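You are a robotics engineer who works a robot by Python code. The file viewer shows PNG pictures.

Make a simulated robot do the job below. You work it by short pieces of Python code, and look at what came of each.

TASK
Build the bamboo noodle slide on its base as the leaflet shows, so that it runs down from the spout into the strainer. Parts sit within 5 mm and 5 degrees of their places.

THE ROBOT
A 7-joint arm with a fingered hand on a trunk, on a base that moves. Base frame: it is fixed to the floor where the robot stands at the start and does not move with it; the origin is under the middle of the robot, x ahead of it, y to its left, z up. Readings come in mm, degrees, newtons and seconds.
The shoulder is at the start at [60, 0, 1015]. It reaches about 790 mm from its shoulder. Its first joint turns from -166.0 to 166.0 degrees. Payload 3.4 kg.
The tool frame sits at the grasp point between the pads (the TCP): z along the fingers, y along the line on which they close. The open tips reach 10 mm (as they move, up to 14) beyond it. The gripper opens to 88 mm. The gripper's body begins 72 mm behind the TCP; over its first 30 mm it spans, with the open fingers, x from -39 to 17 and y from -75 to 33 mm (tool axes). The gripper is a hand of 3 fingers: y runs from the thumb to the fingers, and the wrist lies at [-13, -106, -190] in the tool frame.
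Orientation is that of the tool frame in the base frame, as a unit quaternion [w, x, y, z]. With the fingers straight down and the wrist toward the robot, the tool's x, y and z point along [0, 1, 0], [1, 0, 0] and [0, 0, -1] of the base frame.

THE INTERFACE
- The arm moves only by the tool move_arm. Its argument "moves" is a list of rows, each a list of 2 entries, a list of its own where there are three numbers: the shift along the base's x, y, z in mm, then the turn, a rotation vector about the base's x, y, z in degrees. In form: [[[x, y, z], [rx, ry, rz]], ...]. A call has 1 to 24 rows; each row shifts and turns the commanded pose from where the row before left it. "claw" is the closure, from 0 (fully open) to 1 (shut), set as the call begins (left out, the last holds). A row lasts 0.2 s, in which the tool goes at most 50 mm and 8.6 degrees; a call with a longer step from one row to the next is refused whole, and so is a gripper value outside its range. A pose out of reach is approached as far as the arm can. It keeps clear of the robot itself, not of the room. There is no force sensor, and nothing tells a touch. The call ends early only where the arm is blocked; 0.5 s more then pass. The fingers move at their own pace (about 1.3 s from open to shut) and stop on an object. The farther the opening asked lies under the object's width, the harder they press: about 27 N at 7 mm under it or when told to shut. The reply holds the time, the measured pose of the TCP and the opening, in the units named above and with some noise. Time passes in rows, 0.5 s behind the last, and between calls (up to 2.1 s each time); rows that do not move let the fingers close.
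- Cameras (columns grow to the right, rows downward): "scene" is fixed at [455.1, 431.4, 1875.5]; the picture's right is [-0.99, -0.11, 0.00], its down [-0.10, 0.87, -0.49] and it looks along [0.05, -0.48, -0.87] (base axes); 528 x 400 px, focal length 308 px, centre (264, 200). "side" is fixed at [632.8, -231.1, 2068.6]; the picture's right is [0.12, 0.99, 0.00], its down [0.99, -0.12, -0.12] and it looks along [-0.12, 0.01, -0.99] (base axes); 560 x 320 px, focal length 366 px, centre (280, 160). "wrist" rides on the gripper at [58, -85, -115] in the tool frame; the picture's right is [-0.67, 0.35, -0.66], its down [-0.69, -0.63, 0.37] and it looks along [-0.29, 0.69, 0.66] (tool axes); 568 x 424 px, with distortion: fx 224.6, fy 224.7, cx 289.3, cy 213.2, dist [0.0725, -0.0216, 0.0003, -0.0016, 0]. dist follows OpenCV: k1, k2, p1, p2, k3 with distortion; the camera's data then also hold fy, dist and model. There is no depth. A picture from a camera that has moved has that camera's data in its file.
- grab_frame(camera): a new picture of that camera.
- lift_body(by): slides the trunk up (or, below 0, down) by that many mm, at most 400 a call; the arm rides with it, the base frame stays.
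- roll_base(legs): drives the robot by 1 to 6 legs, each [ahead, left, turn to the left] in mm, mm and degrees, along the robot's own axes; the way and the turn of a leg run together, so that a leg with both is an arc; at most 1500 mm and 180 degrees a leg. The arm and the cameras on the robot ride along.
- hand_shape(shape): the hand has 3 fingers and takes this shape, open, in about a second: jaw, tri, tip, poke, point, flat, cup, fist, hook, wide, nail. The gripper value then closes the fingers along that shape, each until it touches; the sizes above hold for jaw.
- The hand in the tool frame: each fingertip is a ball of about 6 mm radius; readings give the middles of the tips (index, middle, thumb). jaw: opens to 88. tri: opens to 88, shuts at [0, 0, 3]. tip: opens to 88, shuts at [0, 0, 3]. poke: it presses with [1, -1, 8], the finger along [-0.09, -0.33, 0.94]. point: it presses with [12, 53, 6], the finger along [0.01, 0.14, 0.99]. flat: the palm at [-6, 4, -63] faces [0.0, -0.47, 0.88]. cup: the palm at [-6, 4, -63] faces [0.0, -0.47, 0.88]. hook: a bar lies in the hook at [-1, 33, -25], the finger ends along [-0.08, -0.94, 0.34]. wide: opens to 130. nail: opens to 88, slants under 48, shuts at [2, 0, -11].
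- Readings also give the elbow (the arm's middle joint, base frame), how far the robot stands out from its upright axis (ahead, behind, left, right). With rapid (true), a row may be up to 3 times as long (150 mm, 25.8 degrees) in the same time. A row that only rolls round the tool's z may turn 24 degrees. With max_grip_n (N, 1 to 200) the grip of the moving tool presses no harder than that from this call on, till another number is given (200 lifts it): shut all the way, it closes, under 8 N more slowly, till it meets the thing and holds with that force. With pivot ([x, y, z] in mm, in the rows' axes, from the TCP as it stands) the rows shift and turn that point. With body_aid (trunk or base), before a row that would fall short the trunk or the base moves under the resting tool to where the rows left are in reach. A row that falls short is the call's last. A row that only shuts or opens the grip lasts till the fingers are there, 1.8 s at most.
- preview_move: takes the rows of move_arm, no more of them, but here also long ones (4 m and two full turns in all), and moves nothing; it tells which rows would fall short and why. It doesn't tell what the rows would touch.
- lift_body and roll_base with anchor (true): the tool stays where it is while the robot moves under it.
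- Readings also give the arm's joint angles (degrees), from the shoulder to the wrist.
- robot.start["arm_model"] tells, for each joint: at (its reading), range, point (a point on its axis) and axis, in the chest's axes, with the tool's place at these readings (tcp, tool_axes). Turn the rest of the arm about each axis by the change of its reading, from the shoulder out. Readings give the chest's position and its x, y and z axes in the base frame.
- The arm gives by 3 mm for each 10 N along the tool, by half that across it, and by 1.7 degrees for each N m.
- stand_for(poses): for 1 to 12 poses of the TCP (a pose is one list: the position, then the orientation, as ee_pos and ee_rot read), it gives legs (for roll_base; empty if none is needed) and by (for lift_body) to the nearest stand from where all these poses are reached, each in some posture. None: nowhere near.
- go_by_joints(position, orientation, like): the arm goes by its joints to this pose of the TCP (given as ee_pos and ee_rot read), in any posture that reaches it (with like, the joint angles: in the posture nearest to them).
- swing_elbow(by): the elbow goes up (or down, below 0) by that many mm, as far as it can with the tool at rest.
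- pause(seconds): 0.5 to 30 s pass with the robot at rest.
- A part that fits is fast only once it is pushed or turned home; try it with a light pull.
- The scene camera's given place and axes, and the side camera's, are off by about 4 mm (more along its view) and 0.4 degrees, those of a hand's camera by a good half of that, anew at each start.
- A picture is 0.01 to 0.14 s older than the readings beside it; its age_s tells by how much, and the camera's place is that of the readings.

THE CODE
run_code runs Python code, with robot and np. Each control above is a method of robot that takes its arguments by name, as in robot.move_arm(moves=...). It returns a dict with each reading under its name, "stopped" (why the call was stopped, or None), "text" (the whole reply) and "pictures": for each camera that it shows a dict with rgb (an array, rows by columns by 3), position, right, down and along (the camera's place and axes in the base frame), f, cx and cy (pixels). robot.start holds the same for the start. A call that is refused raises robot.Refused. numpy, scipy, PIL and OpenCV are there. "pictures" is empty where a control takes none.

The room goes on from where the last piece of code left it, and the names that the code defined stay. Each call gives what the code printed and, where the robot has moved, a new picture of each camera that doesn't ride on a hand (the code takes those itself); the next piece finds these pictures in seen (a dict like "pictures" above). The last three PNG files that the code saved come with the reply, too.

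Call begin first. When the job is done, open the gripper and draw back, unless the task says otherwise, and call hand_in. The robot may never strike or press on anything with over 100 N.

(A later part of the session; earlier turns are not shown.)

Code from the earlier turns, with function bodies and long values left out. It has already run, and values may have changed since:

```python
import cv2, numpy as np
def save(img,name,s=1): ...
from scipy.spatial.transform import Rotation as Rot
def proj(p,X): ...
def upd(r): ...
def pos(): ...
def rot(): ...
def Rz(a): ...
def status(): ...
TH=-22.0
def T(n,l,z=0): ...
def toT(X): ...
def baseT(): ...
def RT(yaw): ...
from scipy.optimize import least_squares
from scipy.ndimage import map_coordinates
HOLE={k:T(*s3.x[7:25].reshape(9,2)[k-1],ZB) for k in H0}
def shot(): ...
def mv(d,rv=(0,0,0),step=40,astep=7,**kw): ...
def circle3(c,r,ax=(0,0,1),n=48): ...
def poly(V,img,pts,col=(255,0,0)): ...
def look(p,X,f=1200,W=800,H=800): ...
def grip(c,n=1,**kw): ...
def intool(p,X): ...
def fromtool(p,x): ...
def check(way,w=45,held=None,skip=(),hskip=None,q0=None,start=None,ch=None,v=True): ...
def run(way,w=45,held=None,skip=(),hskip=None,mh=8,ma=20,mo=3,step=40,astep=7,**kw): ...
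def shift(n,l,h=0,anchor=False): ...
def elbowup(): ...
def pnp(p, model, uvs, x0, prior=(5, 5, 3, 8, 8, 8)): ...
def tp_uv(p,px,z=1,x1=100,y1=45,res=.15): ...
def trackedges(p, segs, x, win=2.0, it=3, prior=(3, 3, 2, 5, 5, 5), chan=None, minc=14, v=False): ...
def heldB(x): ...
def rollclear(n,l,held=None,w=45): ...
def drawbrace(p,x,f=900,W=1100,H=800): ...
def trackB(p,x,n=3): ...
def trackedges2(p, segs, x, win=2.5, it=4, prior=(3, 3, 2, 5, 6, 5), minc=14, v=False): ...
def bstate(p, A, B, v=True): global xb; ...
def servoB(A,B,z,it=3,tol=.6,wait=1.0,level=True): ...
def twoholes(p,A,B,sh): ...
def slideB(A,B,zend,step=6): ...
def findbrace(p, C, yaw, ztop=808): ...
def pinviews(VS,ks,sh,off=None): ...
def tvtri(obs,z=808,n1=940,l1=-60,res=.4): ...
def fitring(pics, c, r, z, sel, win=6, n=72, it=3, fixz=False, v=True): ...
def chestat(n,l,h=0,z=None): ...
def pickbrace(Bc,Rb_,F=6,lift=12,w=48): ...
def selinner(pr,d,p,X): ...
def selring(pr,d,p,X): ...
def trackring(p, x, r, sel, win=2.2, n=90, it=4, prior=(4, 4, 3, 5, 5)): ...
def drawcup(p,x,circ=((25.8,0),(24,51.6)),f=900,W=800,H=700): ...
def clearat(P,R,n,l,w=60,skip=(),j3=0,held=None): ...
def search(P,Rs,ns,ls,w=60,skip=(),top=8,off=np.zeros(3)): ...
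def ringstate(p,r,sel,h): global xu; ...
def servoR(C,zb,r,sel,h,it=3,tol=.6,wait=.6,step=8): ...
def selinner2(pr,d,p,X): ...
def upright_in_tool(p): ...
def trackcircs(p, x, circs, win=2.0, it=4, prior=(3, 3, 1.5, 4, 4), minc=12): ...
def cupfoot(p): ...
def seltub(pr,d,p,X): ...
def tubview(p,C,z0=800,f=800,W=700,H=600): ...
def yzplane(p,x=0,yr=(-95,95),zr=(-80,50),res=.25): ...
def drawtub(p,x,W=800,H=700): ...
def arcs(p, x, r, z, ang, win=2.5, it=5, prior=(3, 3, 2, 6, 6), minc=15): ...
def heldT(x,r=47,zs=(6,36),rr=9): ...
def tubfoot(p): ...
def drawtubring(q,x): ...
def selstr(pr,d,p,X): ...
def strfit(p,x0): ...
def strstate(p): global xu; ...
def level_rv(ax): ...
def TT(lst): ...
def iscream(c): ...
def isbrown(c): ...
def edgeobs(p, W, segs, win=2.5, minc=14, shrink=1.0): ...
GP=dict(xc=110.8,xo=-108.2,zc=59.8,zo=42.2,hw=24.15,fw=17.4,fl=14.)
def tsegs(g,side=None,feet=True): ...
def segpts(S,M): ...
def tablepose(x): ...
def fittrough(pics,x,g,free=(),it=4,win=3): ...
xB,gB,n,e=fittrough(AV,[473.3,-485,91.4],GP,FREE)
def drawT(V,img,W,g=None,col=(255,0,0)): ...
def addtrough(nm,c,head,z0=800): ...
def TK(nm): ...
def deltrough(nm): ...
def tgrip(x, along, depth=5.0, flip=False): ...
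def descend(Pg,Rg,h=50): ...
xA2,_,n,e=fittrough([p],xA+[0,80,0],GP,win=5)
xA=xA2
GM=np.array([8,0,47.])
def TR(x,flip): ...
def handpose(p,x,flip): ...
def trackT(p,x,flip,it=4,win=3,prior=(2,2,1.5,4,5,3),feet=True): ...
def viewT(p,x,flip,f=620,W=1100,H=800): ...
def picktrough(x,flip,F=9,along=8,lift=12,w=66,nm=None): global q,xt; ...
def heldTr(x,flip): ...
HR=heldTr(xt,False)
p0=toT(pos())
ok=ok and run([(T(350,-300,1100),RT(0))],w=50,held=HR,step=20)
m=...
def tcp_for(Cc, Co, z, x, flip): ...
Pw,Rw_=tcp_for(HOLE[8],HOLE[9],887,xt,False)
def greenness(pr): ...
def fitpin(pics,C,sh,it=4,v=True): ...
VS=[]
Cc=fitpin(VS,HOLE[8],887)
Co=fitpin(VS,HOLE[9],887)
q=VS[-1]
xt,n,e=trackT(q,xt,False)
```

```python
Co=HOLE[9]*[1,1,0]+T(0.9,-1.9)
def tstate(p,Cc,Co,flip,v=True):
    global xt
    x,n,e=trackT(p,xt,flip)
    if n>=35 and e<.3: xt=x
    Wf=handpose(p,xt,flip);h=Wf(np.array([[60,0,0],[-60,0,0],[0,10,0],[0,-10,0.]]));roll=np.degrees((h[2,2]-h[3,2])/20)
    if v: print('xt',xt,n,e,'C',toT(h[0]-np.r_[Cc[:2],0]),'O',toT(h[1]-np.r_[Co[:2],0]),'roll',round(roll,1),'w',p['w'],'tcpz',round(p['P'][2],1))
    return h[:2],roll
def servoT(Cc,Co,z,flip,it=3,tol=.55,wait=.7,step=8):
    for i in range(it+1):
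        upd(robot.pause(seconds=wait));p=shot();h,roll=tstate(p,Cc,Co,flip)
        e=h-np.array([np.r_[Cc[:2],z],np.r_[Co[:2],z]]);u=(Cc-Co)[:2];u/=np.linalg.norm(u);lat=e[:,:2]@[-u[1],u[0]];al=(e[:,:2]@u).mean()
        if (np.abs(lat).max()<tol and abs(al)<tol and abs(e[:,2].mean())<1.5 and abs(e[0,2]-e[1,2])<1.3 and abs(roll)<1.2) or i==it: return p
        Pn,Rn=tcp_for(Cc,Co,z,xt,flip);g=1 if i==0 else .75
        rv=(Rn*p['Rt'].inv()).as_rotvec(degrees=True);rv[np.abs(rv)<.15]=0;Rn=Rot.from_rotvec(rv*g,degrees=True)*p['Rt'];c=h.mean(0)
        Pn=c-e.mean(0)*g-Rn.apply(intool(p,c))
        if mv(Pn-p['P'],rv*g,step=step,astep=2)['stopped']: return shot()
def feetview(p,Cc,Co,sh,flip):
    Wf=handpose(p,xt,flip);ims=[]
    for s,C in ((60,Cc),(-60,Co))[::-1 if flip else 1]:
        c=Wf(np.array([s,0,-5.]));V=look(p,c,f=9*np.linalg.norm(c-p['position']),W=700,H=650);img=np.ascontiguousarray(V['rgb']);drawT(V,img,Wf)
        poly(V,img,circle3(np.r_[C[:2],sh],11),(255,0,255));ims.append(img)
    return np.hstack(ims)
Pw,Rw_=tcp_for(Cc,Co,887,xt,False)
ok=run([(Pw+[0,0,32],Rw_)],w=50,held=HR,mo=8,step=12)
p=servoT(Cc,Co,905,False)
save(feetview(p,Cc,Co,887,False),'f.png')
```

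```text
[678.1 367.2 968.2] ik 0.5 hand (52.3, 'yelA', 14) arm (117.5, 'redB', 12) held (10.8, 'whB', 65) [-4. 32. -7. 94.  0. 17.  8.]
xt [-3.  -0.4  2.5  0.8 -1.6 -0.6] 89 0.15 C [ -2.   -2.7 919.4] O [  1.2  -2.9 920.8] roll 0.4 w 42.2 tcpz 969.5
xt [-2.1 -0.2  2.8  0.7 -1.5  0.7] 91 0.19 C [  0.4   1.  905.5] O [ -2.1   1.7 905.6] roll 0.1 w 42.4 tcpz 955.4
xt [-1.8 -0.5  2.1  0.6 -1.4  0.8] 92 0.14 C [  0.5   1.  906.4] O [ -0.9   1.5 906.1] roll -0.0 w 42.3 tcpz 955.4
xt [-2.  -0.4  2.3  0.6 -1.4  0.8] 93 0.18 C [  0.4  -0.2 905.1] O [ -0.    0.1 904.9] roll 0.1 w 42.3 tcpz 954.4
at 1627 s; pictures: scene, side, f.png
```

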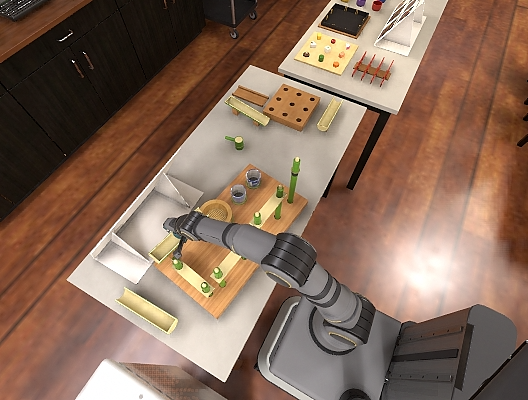

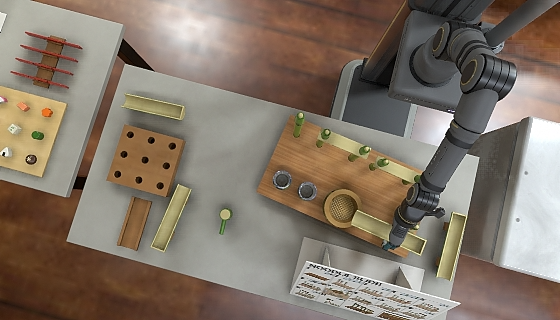

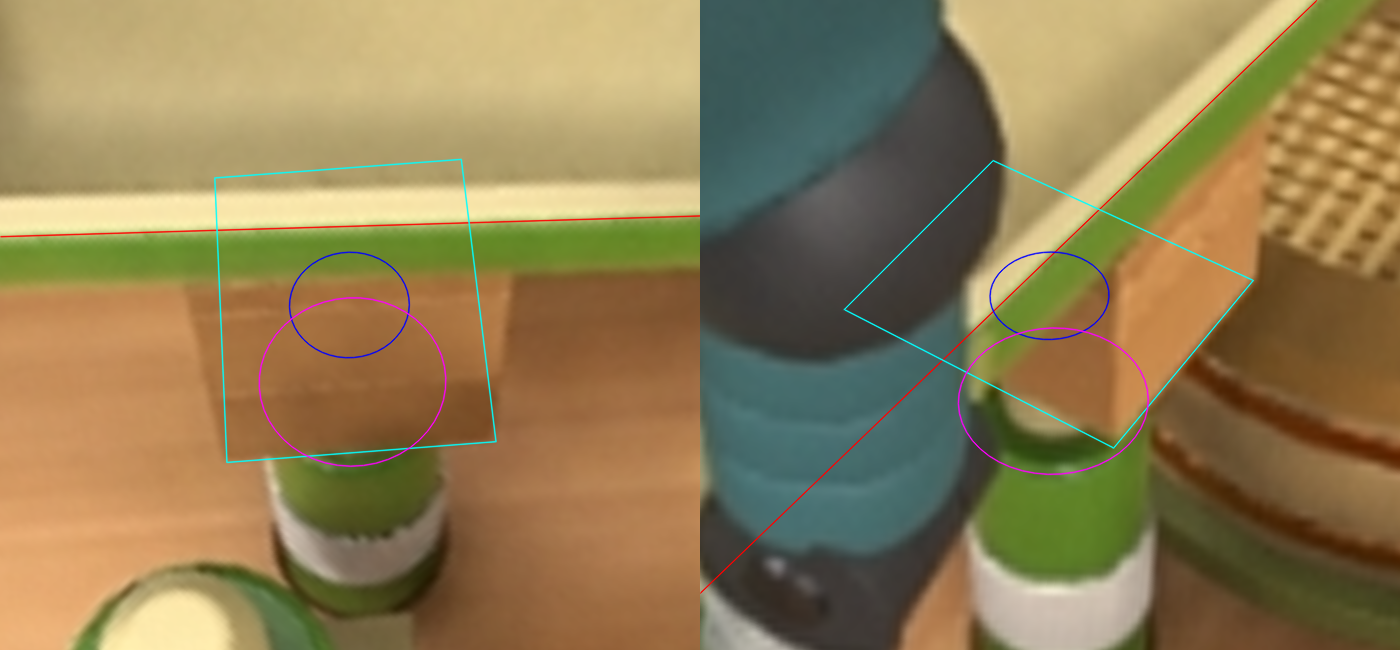

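```python
def lowerT(Cc,Co,zend,flip,step=2.5):
    x0=xt.copy();p=shot();h,roll=tstate(p,Cc,Co,flip,v=False);off=p['P'][2]-h[:,2].mean()
    for i in range(14):
        dz=zend+off-p['P'][2]
        if dz>-.5: break
        e=np.clip(((Cc+Co)[:2]/2-h[:,:2].mean(0))*.5,-.6,.6)
        r=mv([e[0],e[1],max(dz,-step)],step=3);p=shot();h,roll=tstate(p,Cc,Co,flip)
        if r['stopped'] or xt[2]<x0[2]-1.6 or abs(xt[4]-x0[4])>1.8 or abs(xt[3]-x0[3])>2.5: print('resist');break
    return p
p=lowerT(Cc,Co,887,False)
save(feetview(p,Cc,Co,887,False),'f.png')
```

```text
xt [-2.3 -0.3  2.4  0.6 -1.6  0.5] 91 0.15 C [  0.8  -0.3 902.1] O [  1.   -0.  902.3] roll 0.1 w 42.2 tcpz 951.6
xt [-2.3 -0.2  2.5  0.6 -1.6  0.5] 89 0.15 C [  0.1  -0.3 899.1] O [  0.3  -0.1 899.3] roll -0.0 w 42.2 tcpz 948.7
xt [-2.  -0.4  2.2  0.6 -1.6  0.5] 90 0.15 C [ -0.1   0.4 897.1] O [  0.    0.6 897.3] roll 0.1 w 42.2 tcpz 946.4
xt [-2.2 -0.2  2.5  0.6 -1.7  0.5] 91 0.16 C [  0.2  -0.4 894.8] O [  0.2  -0.1 895.2] roll 0.1 w 42.2 tcpz 944.5
xt [-1.9 -0.4  2.1  0.6 -1.6  0.4] 91 0.15 C [ -0.3  -0.5 892.9] O [ -0.1  -0.2 893.1] roll 0.1 w 42.2 tcpz 942.1
xt [-2.3 -0.3  2.3  0.6 -1.6  0.3] 92 0.15 C [ -0.3  -0.4 889.1] O [  0.2  -0.2 889.5] roll 0.1 w 42.2 tcpz 938.7
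xt [-2.  -0.3  2.3  0.7 -2.   0.5] 92 0.18 C [  0.5   0.5 887.5] O [  0.6   0.7 888.6] roll 0.1 w 42.2 tcpz 937.3
xt [-2.4 -0.2  2.5  0.6 -1.7  0.4] 91 0.12 C [ -0.4  -0.5 887.2] O [  0.   -0.3 887.5] roll 0.1 w 42.2 tcpz 936.8
at 1632 s; pictures: scene, side, f.png
```

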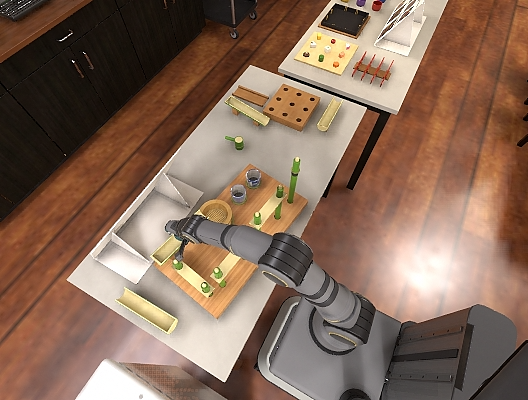

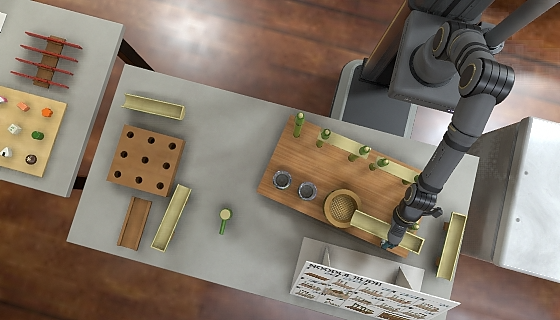

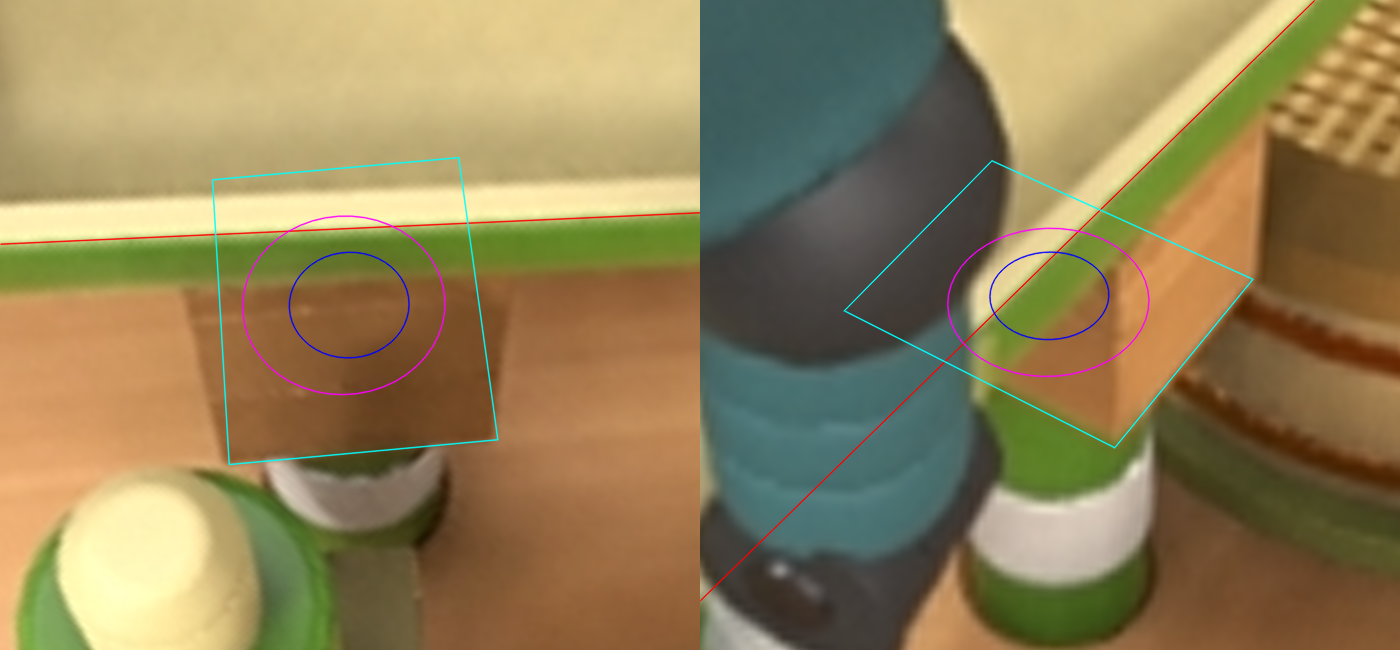

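```python
def seatT(Cc,Co,flip,n=4):
    p=shot();h,roll=tstate(p,Cc,Co,flip,v=False);z0=xt[2]
    for i in range(n):
        mv([0,0,-1.3],step=2);p=shot();h,roll=tstate(p,Cc,Co,flip)
        if xt[2]<z0-.9: break
    return p
p=seatT(Cc,Co,False)
```

```text
xt [-2.3 -0.2  2.5  0.6 -1.7  0.5] 92 0.15 C [  0.1  -0.6 885.1] O [  0.1  -0.3 885.5] roll 0.1 w 42.2 tcpz 934.9
xt [-2.  -0.3  1.9  0.5 -1.9  0.5] 91 0.13 C [ -0.2   0.3 884.8] O [ -0.1   0.5 885.5] roll -0.2 w 42.0 tcpz 934.0
xt [-2.6 -0.1  1.2  0.4 -1.7  0.4] 91 0.16 C [ -0.3  -0.2 884.9] O [  0.1   0.  885.4] roll -0.1 w 41.9 tcpz 933.4
at 1634 s; pictures: scene, side
```

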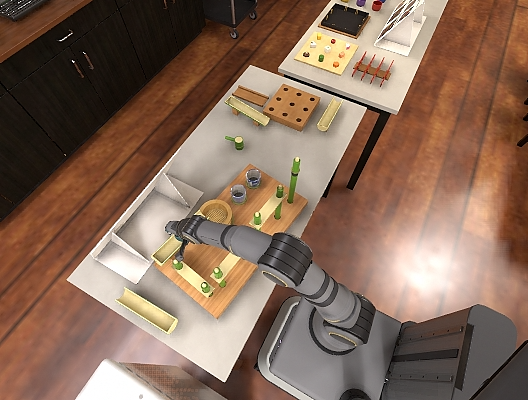

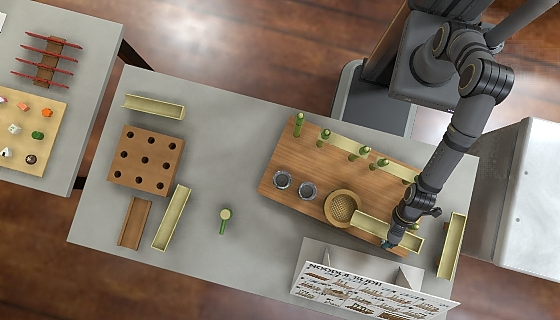

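```python
def fitworld(pics,c,head,z0,it=4,win=3):
    x=np.array([c[0],c[1],z0,0,0,head+TH],float)
    def Wf(x): 
        R=Rz(x[5])*Rot.from_euler('xy',x[3:5],degrees=True);return lambda m:x[:3]+R.apply(m)
    for k in range(it):
        O=[]
        for p in pics:
            cm=Rz(x[5]).inv().apply(p['position']-x[:3]);S=tsegs(GP,None);M,U,N=edgeobs(p,Wf(x),S,win=win,shrink=1 if k<2 else .7)
            keep=[i for i,(kk,t) in enumerate(M) if not (kk==4 and cm[0]>105)]
            if keep: O.append((p,segpts(S,[M[i] for i in keep]),U[keep],N[keep]))
        s=least_squares(lambda v:np.r_[np.concatenate([((proj(p,Wf(v)(m)).reshape(-1,2)-U)*N).sum(1) for p,m,U,N in O]),(v[:3]-[c[0],c[1],z0])*.02],x,loss='soft_l1',f_scale=.3);x=s.x
    print('centre off',toT(x[:3]-[c[0],c[1],z0]),'roll,pitch',x[3:5],'head off',round(x[5]-TH-head,2),len(s.fun),round(float(np.median(np.abs(s.fun))),2));return Wf(x)
mv([0,0,1.2]);grip(0.25);upd(robot.pause(seconds=.5))
ok=run([(pos()+[0,0,70],rot())],w=66,step=15,mh=3);TV=[shot()]
M89=(HOLE[8]+HOLE[9])/2;addtrough('trW',M89,81.25,886)
if ok and run([(T(690,320,1060),RT(0))],w=66,step=25):
    upd(robot.pause(seconds=.5));TV.append(shot())
Wf=fitworld(TV,(Cc+Co)/2,81.3,887)
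V=look(TV[-1],M89+[0,0,70],f=750,W=1100,H=800);save(drawT(V,np.ascontiguousarray(V['rgb']),Wf),'t.png')
```

```text
[ 677.8  368.1 1003.9] ik 0.4 hand (45.7, 'yelA', 18) arm (102.3, 'redB', 12) held  [-4. 28. -7. 92. -0. 22.  8.]
[ 690.  320. 1060.] ik 0.5 hand (67.2, 'trW', 14) arm (162.3, 'redB', 12) held  [ 11.  28.   3.  81.   7.  34. -13.]
centre off [ 2.1  0.1 -3.3] roll,pitch [-1.6  0.4] head off -0.27 149 0.25
at 1640 s; pictures: scene, side, t.png
```

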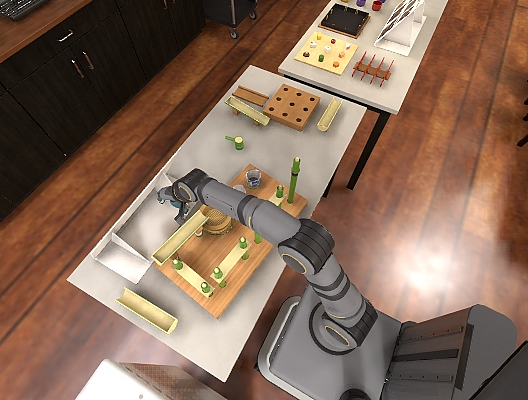

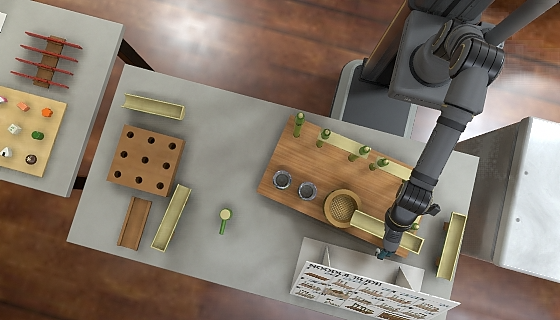

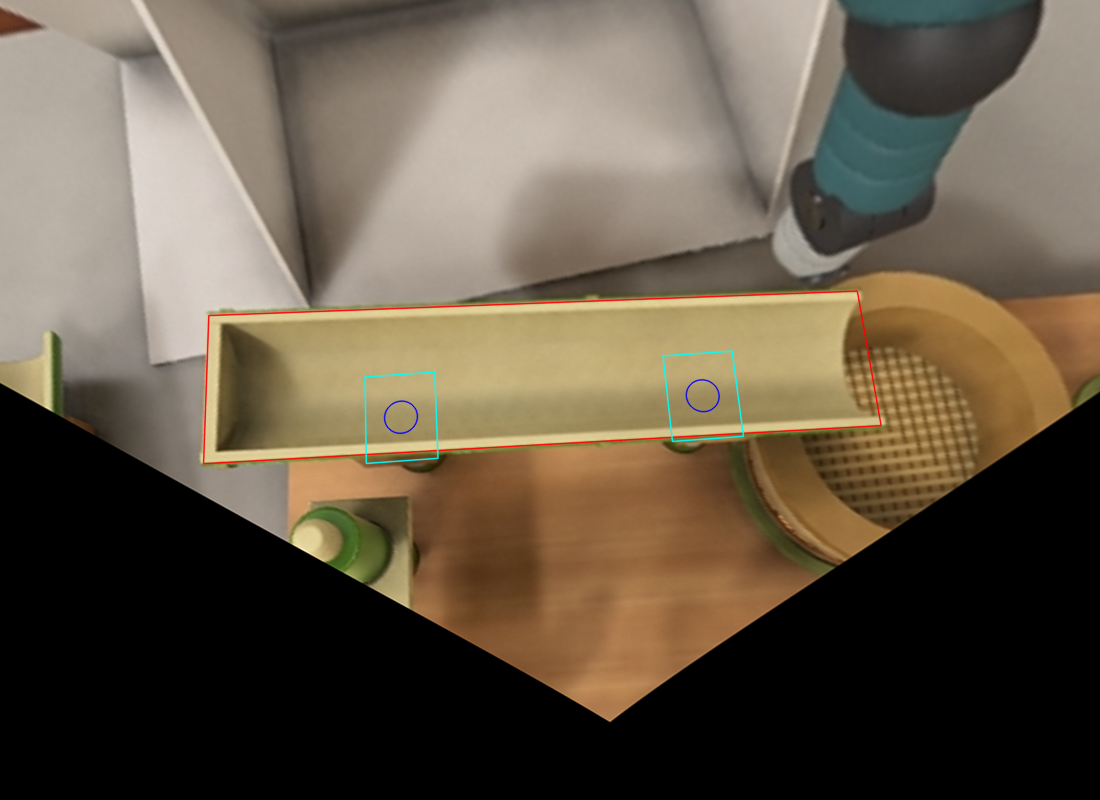

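```python
def goright(n,l,held=None,w=66,z=1100):
    # from the board's side to the right part of the table
    b=baseT();ok=run([(T(max(640,b[0]+570),b[1],z),RT(0))],w=w,held=held,step=30);elbowup()
    for nn,ll in ((b[0],-250),(n,l)):
        m=rollclear(nn,ll,held,w);print(m)
        if not ok or m[0]<20: return False
        ok=shift(nn,ll)
    return ok
ok=goright(-180,-420)
if ok and run([(T(480,-510,960),RT(0))],w=66,step=30):
    upd(robot.pause(seconds=.5));p=shot();xB,_,n,e=fittrough([p],xB,GP);print(xB,n,e)
    ok=picktrough(xB,False,nm='trB');print(ok)
    save(viewT(q,xt,False),'t.png');status()
```

```text
[ 640.   377.4 1100. ] ik 0.5 hand (78.2, 'leaflet', 11) arm (190.7, 'blueB', 11) held  [ 3. 14.  2. 93.  1. 36. -2.]
(116.9, 'blueB', 18)
baseT [  59.8 -256.7   -1.2] hand [ 631.1 -269.6 1100.5] [4.0, 14.4, 2.0, 92.9, 2.0, 35.7, -3.6]
(228.6, 'trB', 0)
baseT [-179.7 -421.9   -1.2] hand [ 394.8 -432.  1101. ] [4.0, 14.4, 2.0, 92.9, 2.0, 35.7, -3.5]
[ 480. -510.  960.] ik 0.4 hand (100.6, 'trB', 14) arm (257.4, 'trB', 12) held  [ 15.  45.   6.  73.   8.  26. -19.]
[ 472.6 -482.7   91.7] 82 0.15
[ 472.8 -473.5  899.8] ik 0.3 hand (37.9, 'trB', 0) arm (198.9, 'trB', 12) held  [ 11.  49.   6.  78.   7.  17. -18.]
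[ 472.8 -473.5  849.8] ik 0.3 hand (36.3, 'rack', 4) arm (152.3, 'trB', 12) held  [ 12.  56.   7.  77.   7.  11. -19.]
at grip [ 0.4 -0.4  0.5] [0.3 0.  0.1]
expected [-0.8 -0.9  3.3 -0.2 -0.3  0.1]
[-1.4 -0.8  2.2 -0.1 -0.3  0.3] 74 0.14 42.5 [[3.9, 27.1, 3.6], [-8.9, 26.9, 3.1], [-0.3, -28.5, 2.5]]
[-1.4 -0.8  2.2 -0.1 -0.2  0.3] 85 0.14 42.5
[-1.4 -0.8  2.2 -0.1 -0.3  0.3] 88 0.13 42.5
True
t 1660.3 pos [260.8, -616.7, 860.7] rot [-0.003, 0.82, 0.572, 0.001] w 42.5 j [12.2, 54.6, 7.5, 76.6, 7.0, 13.0, -18.8] elbow [-71.0, -476.1, 1229.0] base [-324.5, -323.8, -23.2] trunk [-579.0, 11.0]
at 1660 s; pictures: scene, side, t.png
```

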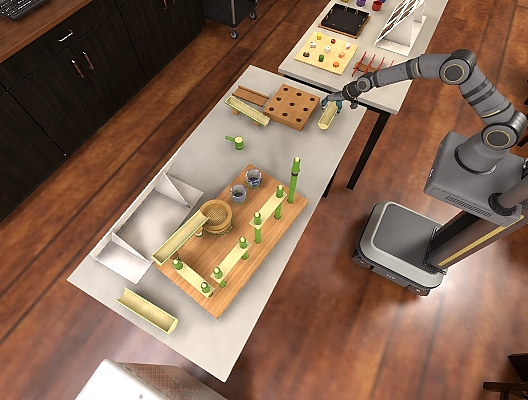

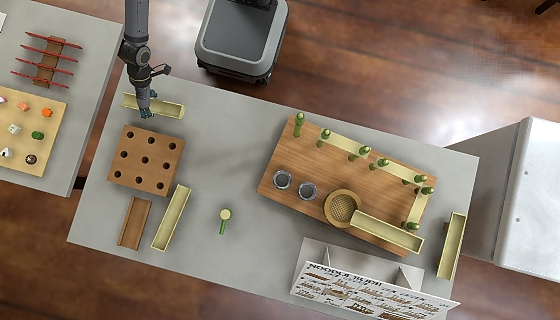

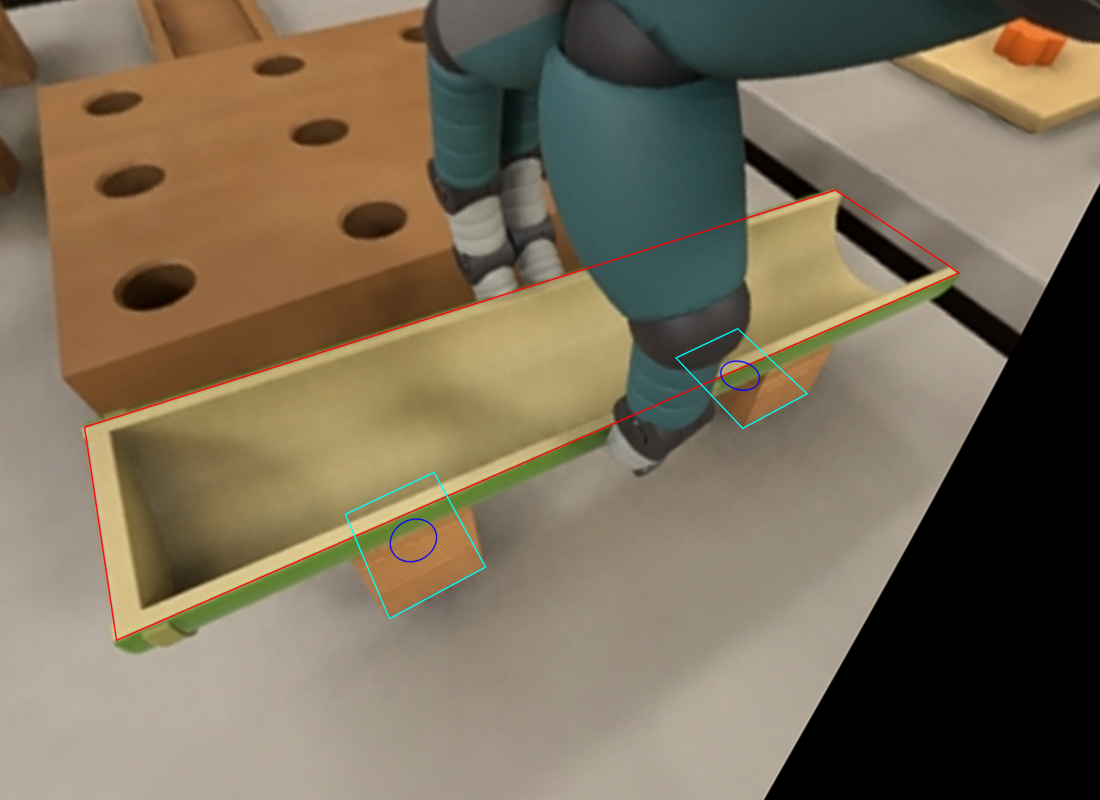

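```python
deltrough('trB');HR=heldTr(xt,False);p0=toT(pos());b=baseT()
ok=run([(T(p0[0],p0[1],950),rot())],w=50,held=HR,mh=2,mo=2,step=12)
ok=ok and run([(T(b[0]+590,b[1],1120),RT(0))],w=50,held=HR,step=20)
elbowup()
q=shot();xt,n,e=trackT(q,xt,False,win=4);print(xt,n,e,q['w'])
for nn,ll in ((60,-260),(60,330)):
    m=rollclear(nn,ll,HR,50);print(m)
    ok=ok and m[0]>20 and shift(nn,ll)
upd(robot.pause(seconds=1))
q=shot();xt,n,e=trackT(q,xt,False,win=4);print(xt,n,e,q['w'])
Pw,Rw_=tcp_for(HOLE[6],HOLE[7],939,xt,False)
way=[(T(600,400,1125),RT(40)),(Pw+T(0,20,110),Rw_)]
o=check(way+[(Pw+[0,0,60],Rw_),(Pw,Rw_)],w=66,held=HR,hskip=('yelA','yelB'))
```

```text
[ 472.8 -474.1  950. ] ik 0.3 hand (56.4, 'rack', 4) arm (216.6, 'table', 12) held (28.3, 'table', 59) [ 11.  44.   6.  77.   7.  23. -16.]
[ 410.4 -421.8 1120. ] ik 0.3 hand (130.2, 'rack', 4) arm (303.3, 'table', 12) held (107.4, 'rack', 59) [ 1. 17.  1. 86.  1. 40. -2.]
[-1.2 -0.5  2.6  0.  -0.2  0.2] 84 0.11 42.5
(230.0, 'trC', 110)
baseT [  61.9 -261.4   -1.3] hand [ 647.8 -265.5 1119.2] [2.2, 17.0, 1.3, 85.9, 1.6, 40.4, -3.2]
(123.2, 'yelA', 104)
baseT [ 64.5 317.3  -1.6] hand [ 646.9  307.8 1119.1] [2.3, 17.0, 1.3, 85.9, 1.6, 40.4, -3.2]
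[-1.  -0.6  2.1  0.5 -0.1  0.1] 93 0.22 41.9
[ 600.  400. 1125.] ik 0.5 hand (130.5, 'redB', 14) arm (217.5, 'blueB', 12) held (86.2, 'redB', 57) [ 11.  14.  16.  90.  24.  49. -49.]
[ 568.9  471.8 1098.1] ik 0.4 hand (101.0, 'redB', 14) arm (222.4, 'blueB', 11) held (63.4, 'redB', 57) [ 11.  25.  25.  81.  28.  66. -81.]
[ 568.9  451.8 1048.1] ik 0.4 hand (62.4, 'redB', 14) arm (178.3, 'blueB', 11) held (21.0, 'redB', 57) [ 14.  28.  25.  87.  29.  60. -88.]
[568.9 451.8 988.1] ik 0.5 hand (40.1, 'redB', 18) arm (135.4, 'blueB', 11) held (9.1, 'trW', 59) [ 14.  33.  25.  92.  30.  53. -94.]
at 1671 s; pictures: scene, side
```

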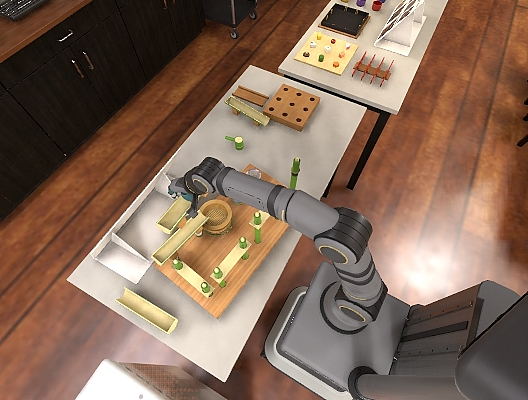

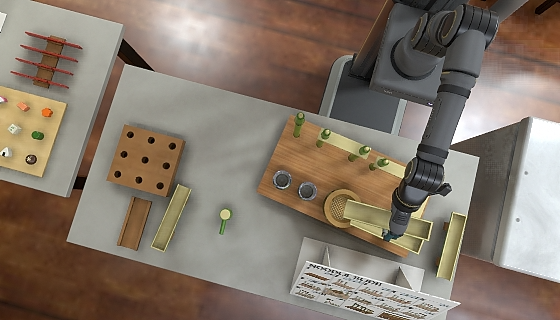

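```python
ok=run(way,w=50,held=HR,step=20,astep=4);elbowup()
def measurepins(kc,ko,sh,Pw,Rw_,offs):
    VS=[]
    for d in offs:
        if run([(Pw+d,Rw_)],w=50,held=HR,mo=8,step=15):
            upd(robot.pause(seconds=.7));VS.append(shot())
    for p_ in VS: fitpin([p_],HOLE[kc],sh);fitpin([p_],HOLE[ko],sh)
    Cc=fitpin(VS,HOLE[kc],sh);Co=fitpin(VS,HOLE[ko],sh);print('spacing',np.linalg.norm(Cc-Co))
    save(pinviews(VS,(kc,ko),sh,off={kc:np.r_[(Cc-HOLE[kc])[:2],0],ko:np.r_[(Co-HOLE[ko])[:2],0]}),'pins.png');return Cc,Co,VS
Cc,Co,VS=measurepins(6,7,939,Pw,Rw_,[T(25,50,70),T(20,55,35)])
q=VS[-1];xt,n,e=trackT(q,xt,False);print(xt,n,e);save(viewT(q,xt,False),'t.png')
```

```text
[ 600.  400. 1125.] ik 0.5 hand (132.5, 'redB', 14) arm (217.5, 'blueB', 12) held (86.2, 'redB', 57) [ 11.  14.  16.  90.  24.  49. -49.]
[ 568.9  471.8 1098.1] ik 0.4 hand (103.3, 'redB', 14) arm (222.4, 'blueB', 11) held (63.4, 'redB', 57) [ 11.  25.  25.  81.  28.  66. -81.]
elbow [11.1, 26.3, 25.1, 79.5, 27.5, 66.7, -81.0]
[ 593.9  501.8 1058.1] ik 0.6 hand (101.4, 'redB', 14) arm (203.3, 'redB', 12) held (61.2, 'trW', 61) [  6.  34.  25.  76.  25.  61. -79.]
[ 588.9  506.8 1023.1] ik 0.6 hand (78.7, 'yelA', 14) arm (169.1, 'redB', 12) held (28.3, 'trW', 61) [  6.  35.  25.  80.  25.  55. -82.]
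pin off [0.78, -0.33] 31 0.1
pin off [1.73, -0.63] 27 0.17
pin off [0.88, -0.38] 31 0.16
pin off [2.02, -0.82] 21 0.21
pin off [0.83, -0.35] 62 0.11
pin off [1.87, -0.71] 48 0.22
spacing 120.76791873415961
[-1.1 -0.5  1.8  0.1 -1.1  0.3] 93 0.12
at 1681 s; pictures: scene, side, pins.png, t.png
```

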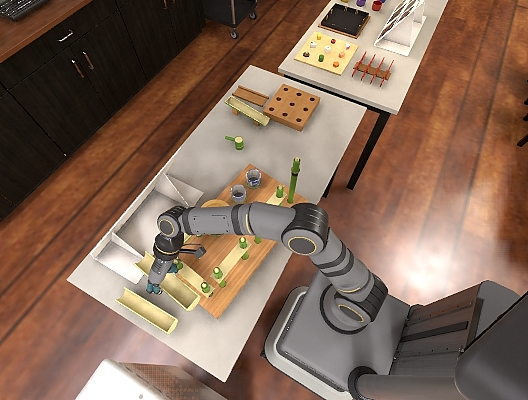

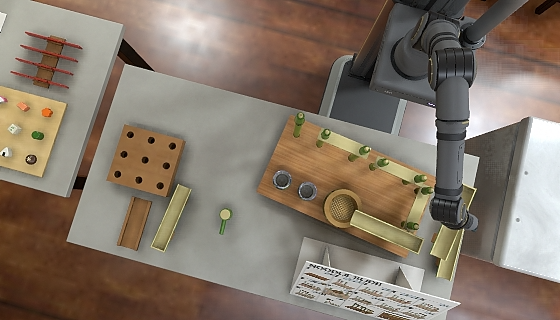

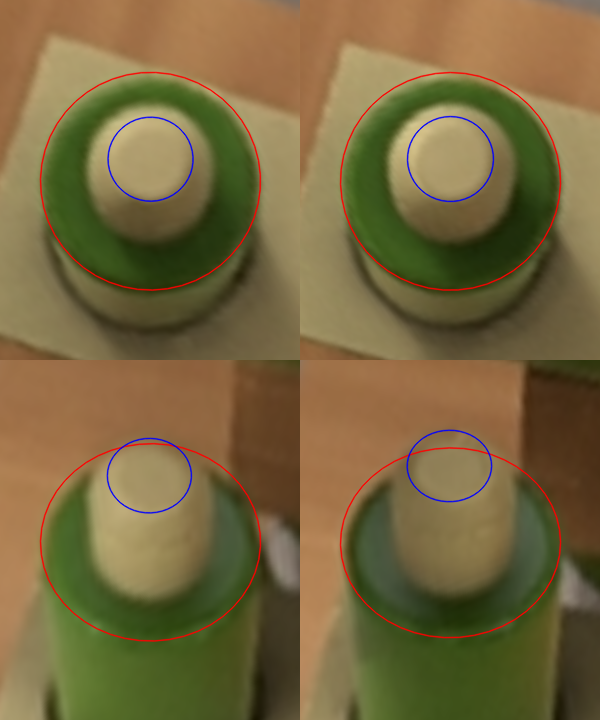

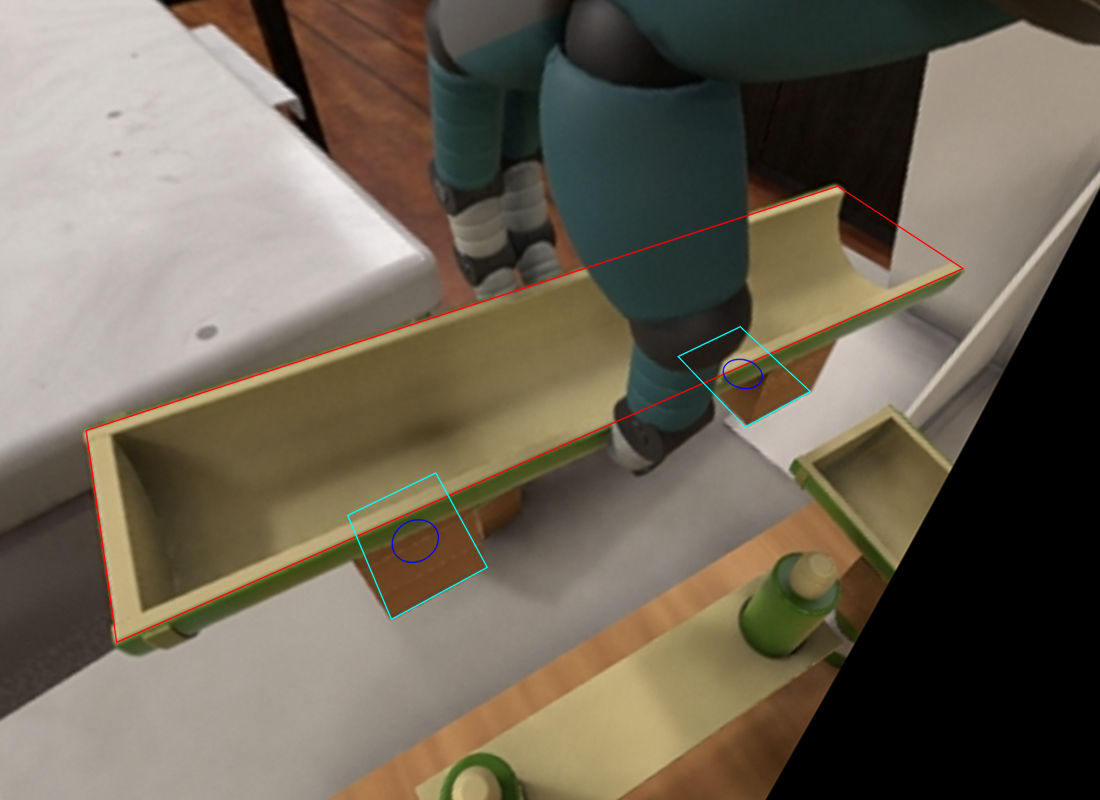

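```python
def fixspacing(Cc,Co,near_closed=True):
    u=(Cc-Co)/np.linalg.norm(Cc-Co);d=np.linalg.norm(Cc-Co)-120
    return (Cc-u*d*.15,Co+u*d*.85) if near_closed else (Cc-u*d*.85,Co+u*d*.15)
Cc,Co=fixspacing(Cc,Co)
Pw,Rw_=tcp_for(Cc,Co,939,xt,False)
ok=run([(Pw+[0,0,32],Rw_)],w=50,held=HR,mo=8,step=12)
if ok:
    p=servoT(Cc,Co,957,False,it=4)
    save(feetview(p,Cc,Co,939,False),'f.png')
```

```text
[ 569.9  451.2 1019.8] ik 0.3 hand (52.0, 'redB', 14) arm (158.8, 'blueB', 11) held (13.3, 'yelA', 65) [ 14.  31.  26.  88.  28.  58. -89.]
xt [-1.2 -0.5  1.8  0.2 -1.   0.3] 91 0.13 C [ -0.2  -2.  972.5] O [ -0.2  -2.  972.3] roll -0.1 w 41.9 tcpz 1021.2
xt [-1.3 -0.6  1.7  0.2 -1.   0.3] 88 0.11 C [  0.1   0.6 955.9] O [  0.1   0.7 955.7] roll -0.1 w 41.9 tcpz 1004.5
xt [-1.1 -0.5  1.8  0.2 -1.   0.3] 86 0.13 C [ -0.2  -0.5 955.9] O [ -0.2  -0.6 955.8] roll -0.0 w 41.9 tcpz 1004.7
xt [-1.2 -0.6  1.7  0.2 -1.   0.3] 86 0.12 C [  0.8   0.5 957.1] O [  0.8   0.5 956.9] roll -0.1 w 41.9 tcpz 1005.8
xt [-1.2 -0.5  1.7  0.2 -1.   0.3] 87 0.11 C [ -0.2  -0.1 957.3] O [ -0.2  -0.1 957.2] roll -0.0 w 41.9 tcpz 1006.0
at 1689 s; pictures: scene, side, f.png
```

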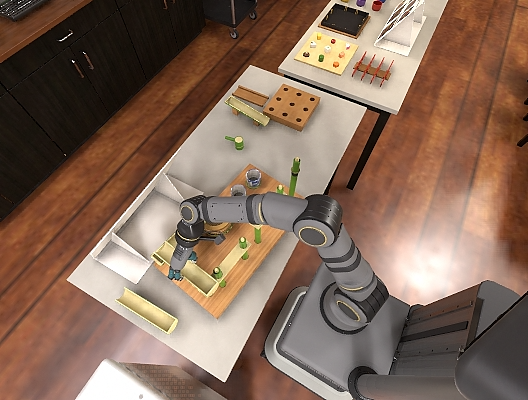

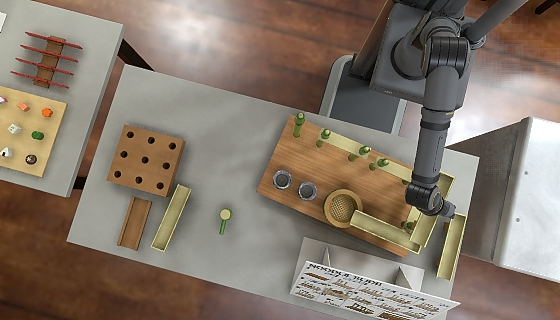

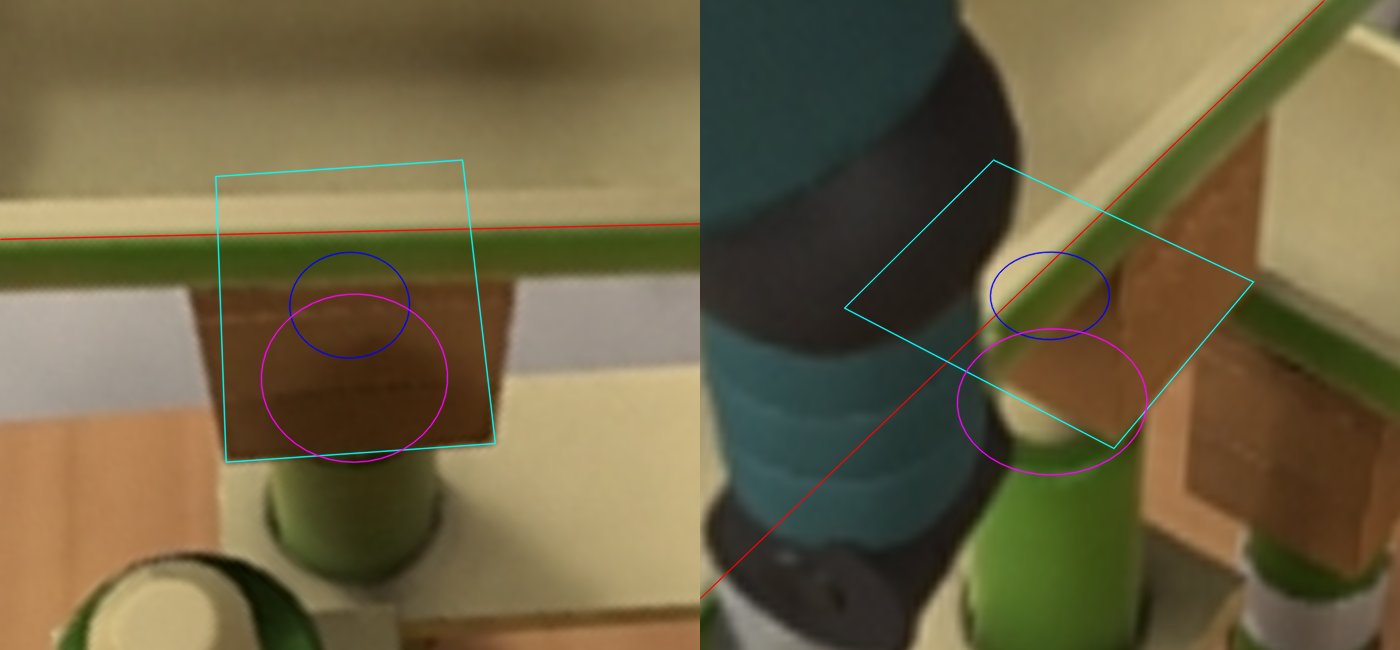

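```python
p=lowerT(Cc,Co,939,False)
h,roll=tstate(p,Cc,Co,False,v=False)
if h[:,2].max()<941: p=seatT(Cc,Co,False)
save(feetview(p,Cc,Co,939,False),'f.png')
```

```text
xt [-1.2 -0.6  1.7  0.2 -1.   0.3] 84 0.11 C [ -0.4  -0.4 954.4] O [ -0.4  -0.4 954.2] roll -0.1 w 41.9 tcpz 1003.0
xt [-1.2 -0.6  1.7  0.1 -1.   0.3] 83 0.14 C [ -0.3  -0.2 952.5] O [ -0.3  -0.3 952.3] roll -0.1 w 41.9 tcpz 1001.1
xt [-1.1 -0.6  1.7  0.1 -1.1  0.4] 84 0.14 C [ -0.8  -0.6 950.1] O [ -0.8  -0.8 950.1] roll -0.2 w 41.9 tcpz 998.8
xt [-1.2 -0.6  1.7  0.2 -1.   0.3] 83 0.12 C [ -0.3   0.5 948.5] O [ -0.3   0.4 948.4] roll -0.1 w 41.9 tcpz 997.2
xt [-1.2 -0.6  1.7  0.2 -1.   0.3] 82 0.11 C [  0.2   0.2 946.2] O [  0.2   0.3 945.9] roll -0.1 w 41.9 tcpz 994.8
xt [-1.2 -0.6  1.7  0.2 -1.1  0.3] 83 0.11 C [  0.4   0.4 942.9] O [  0.4   0.5 942.7] roll -0.0 w 41.9 tcpz 991.5
xt [-1.3 -0.6  1.5  0.1 -1.8  0.8] 83 0.14 C [  1.2   0.1 940.7] O [  1.   -0.9 942.1] roll -0.2 w 42.2 tcpz 989.8
xt [-1.3 -0.8  1.   0.  -2.4  1.4] 81 0.13 C [  1.7   0.6 938.7] O [  1.3  -1.8 941.4] roll -0.2 w 42.0 tcpz 987.9
at 1694 s; pictures: scene, side, f.png
```

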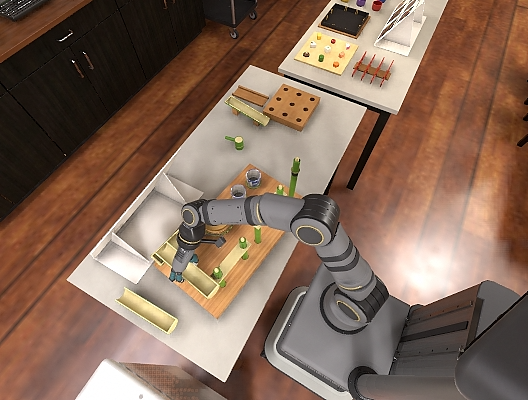

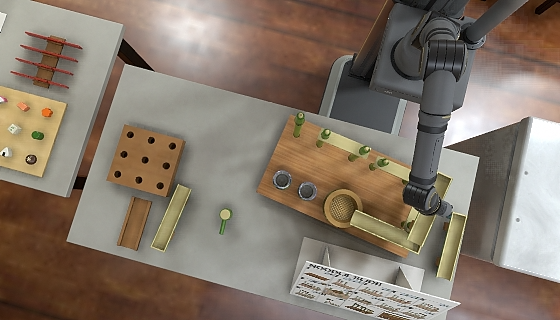

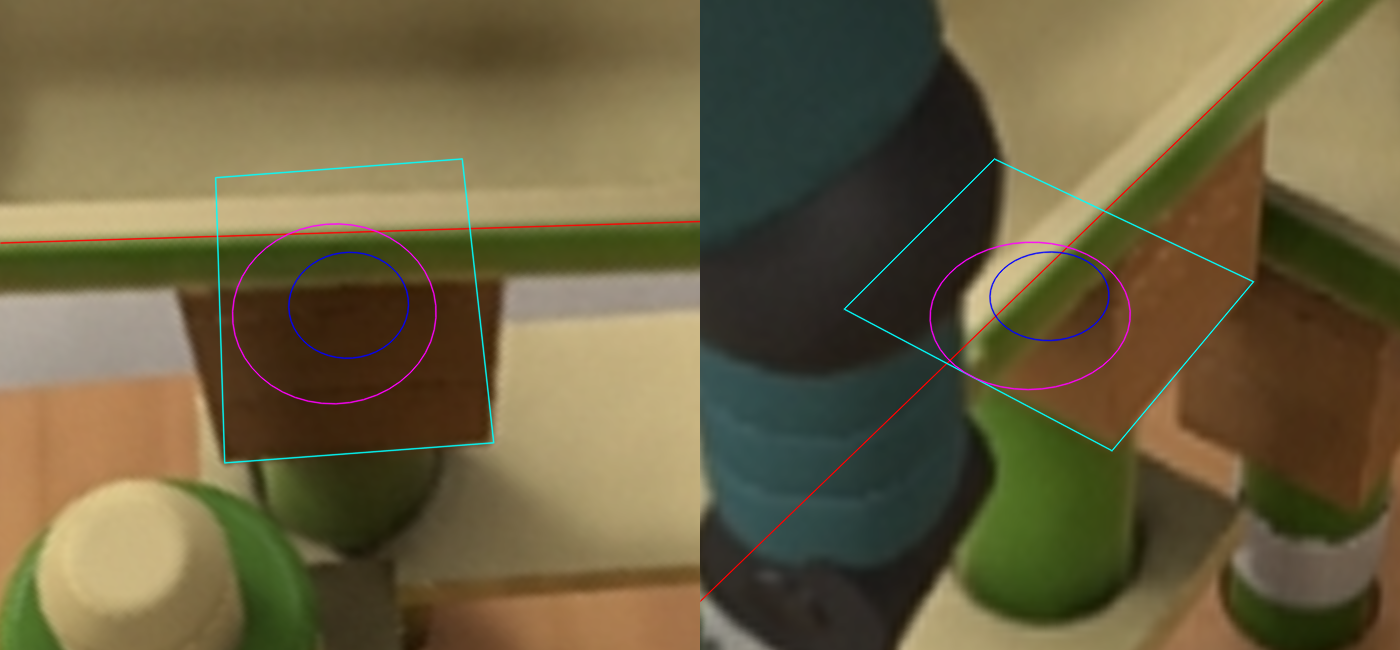

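```python
mv([0,0,0.8]);grip(0.25);upd(robot.pause(seconds=.7));p=shot()
x,n,e=trackT(p,xt,False,win=4,prior=(4,4,4,4,5,4));xt=x;h,roll=tstate(p,Cc,Co,False)
save(feetview(p,Cc,Co,939,False),'f.png');save(viewT(p,xt,False),'t.png')
```

```text
xt [-1.9 -1.   2.3  0.1 -1.1  1. ] 81 0.12 C [  0.9   0.1 938.5] O [  0.7  -1.4 938.5] roll -0.1 w 65.8 tcpz 987.9
at 1697 s; pictures: scene, side, f.png, t.png
```

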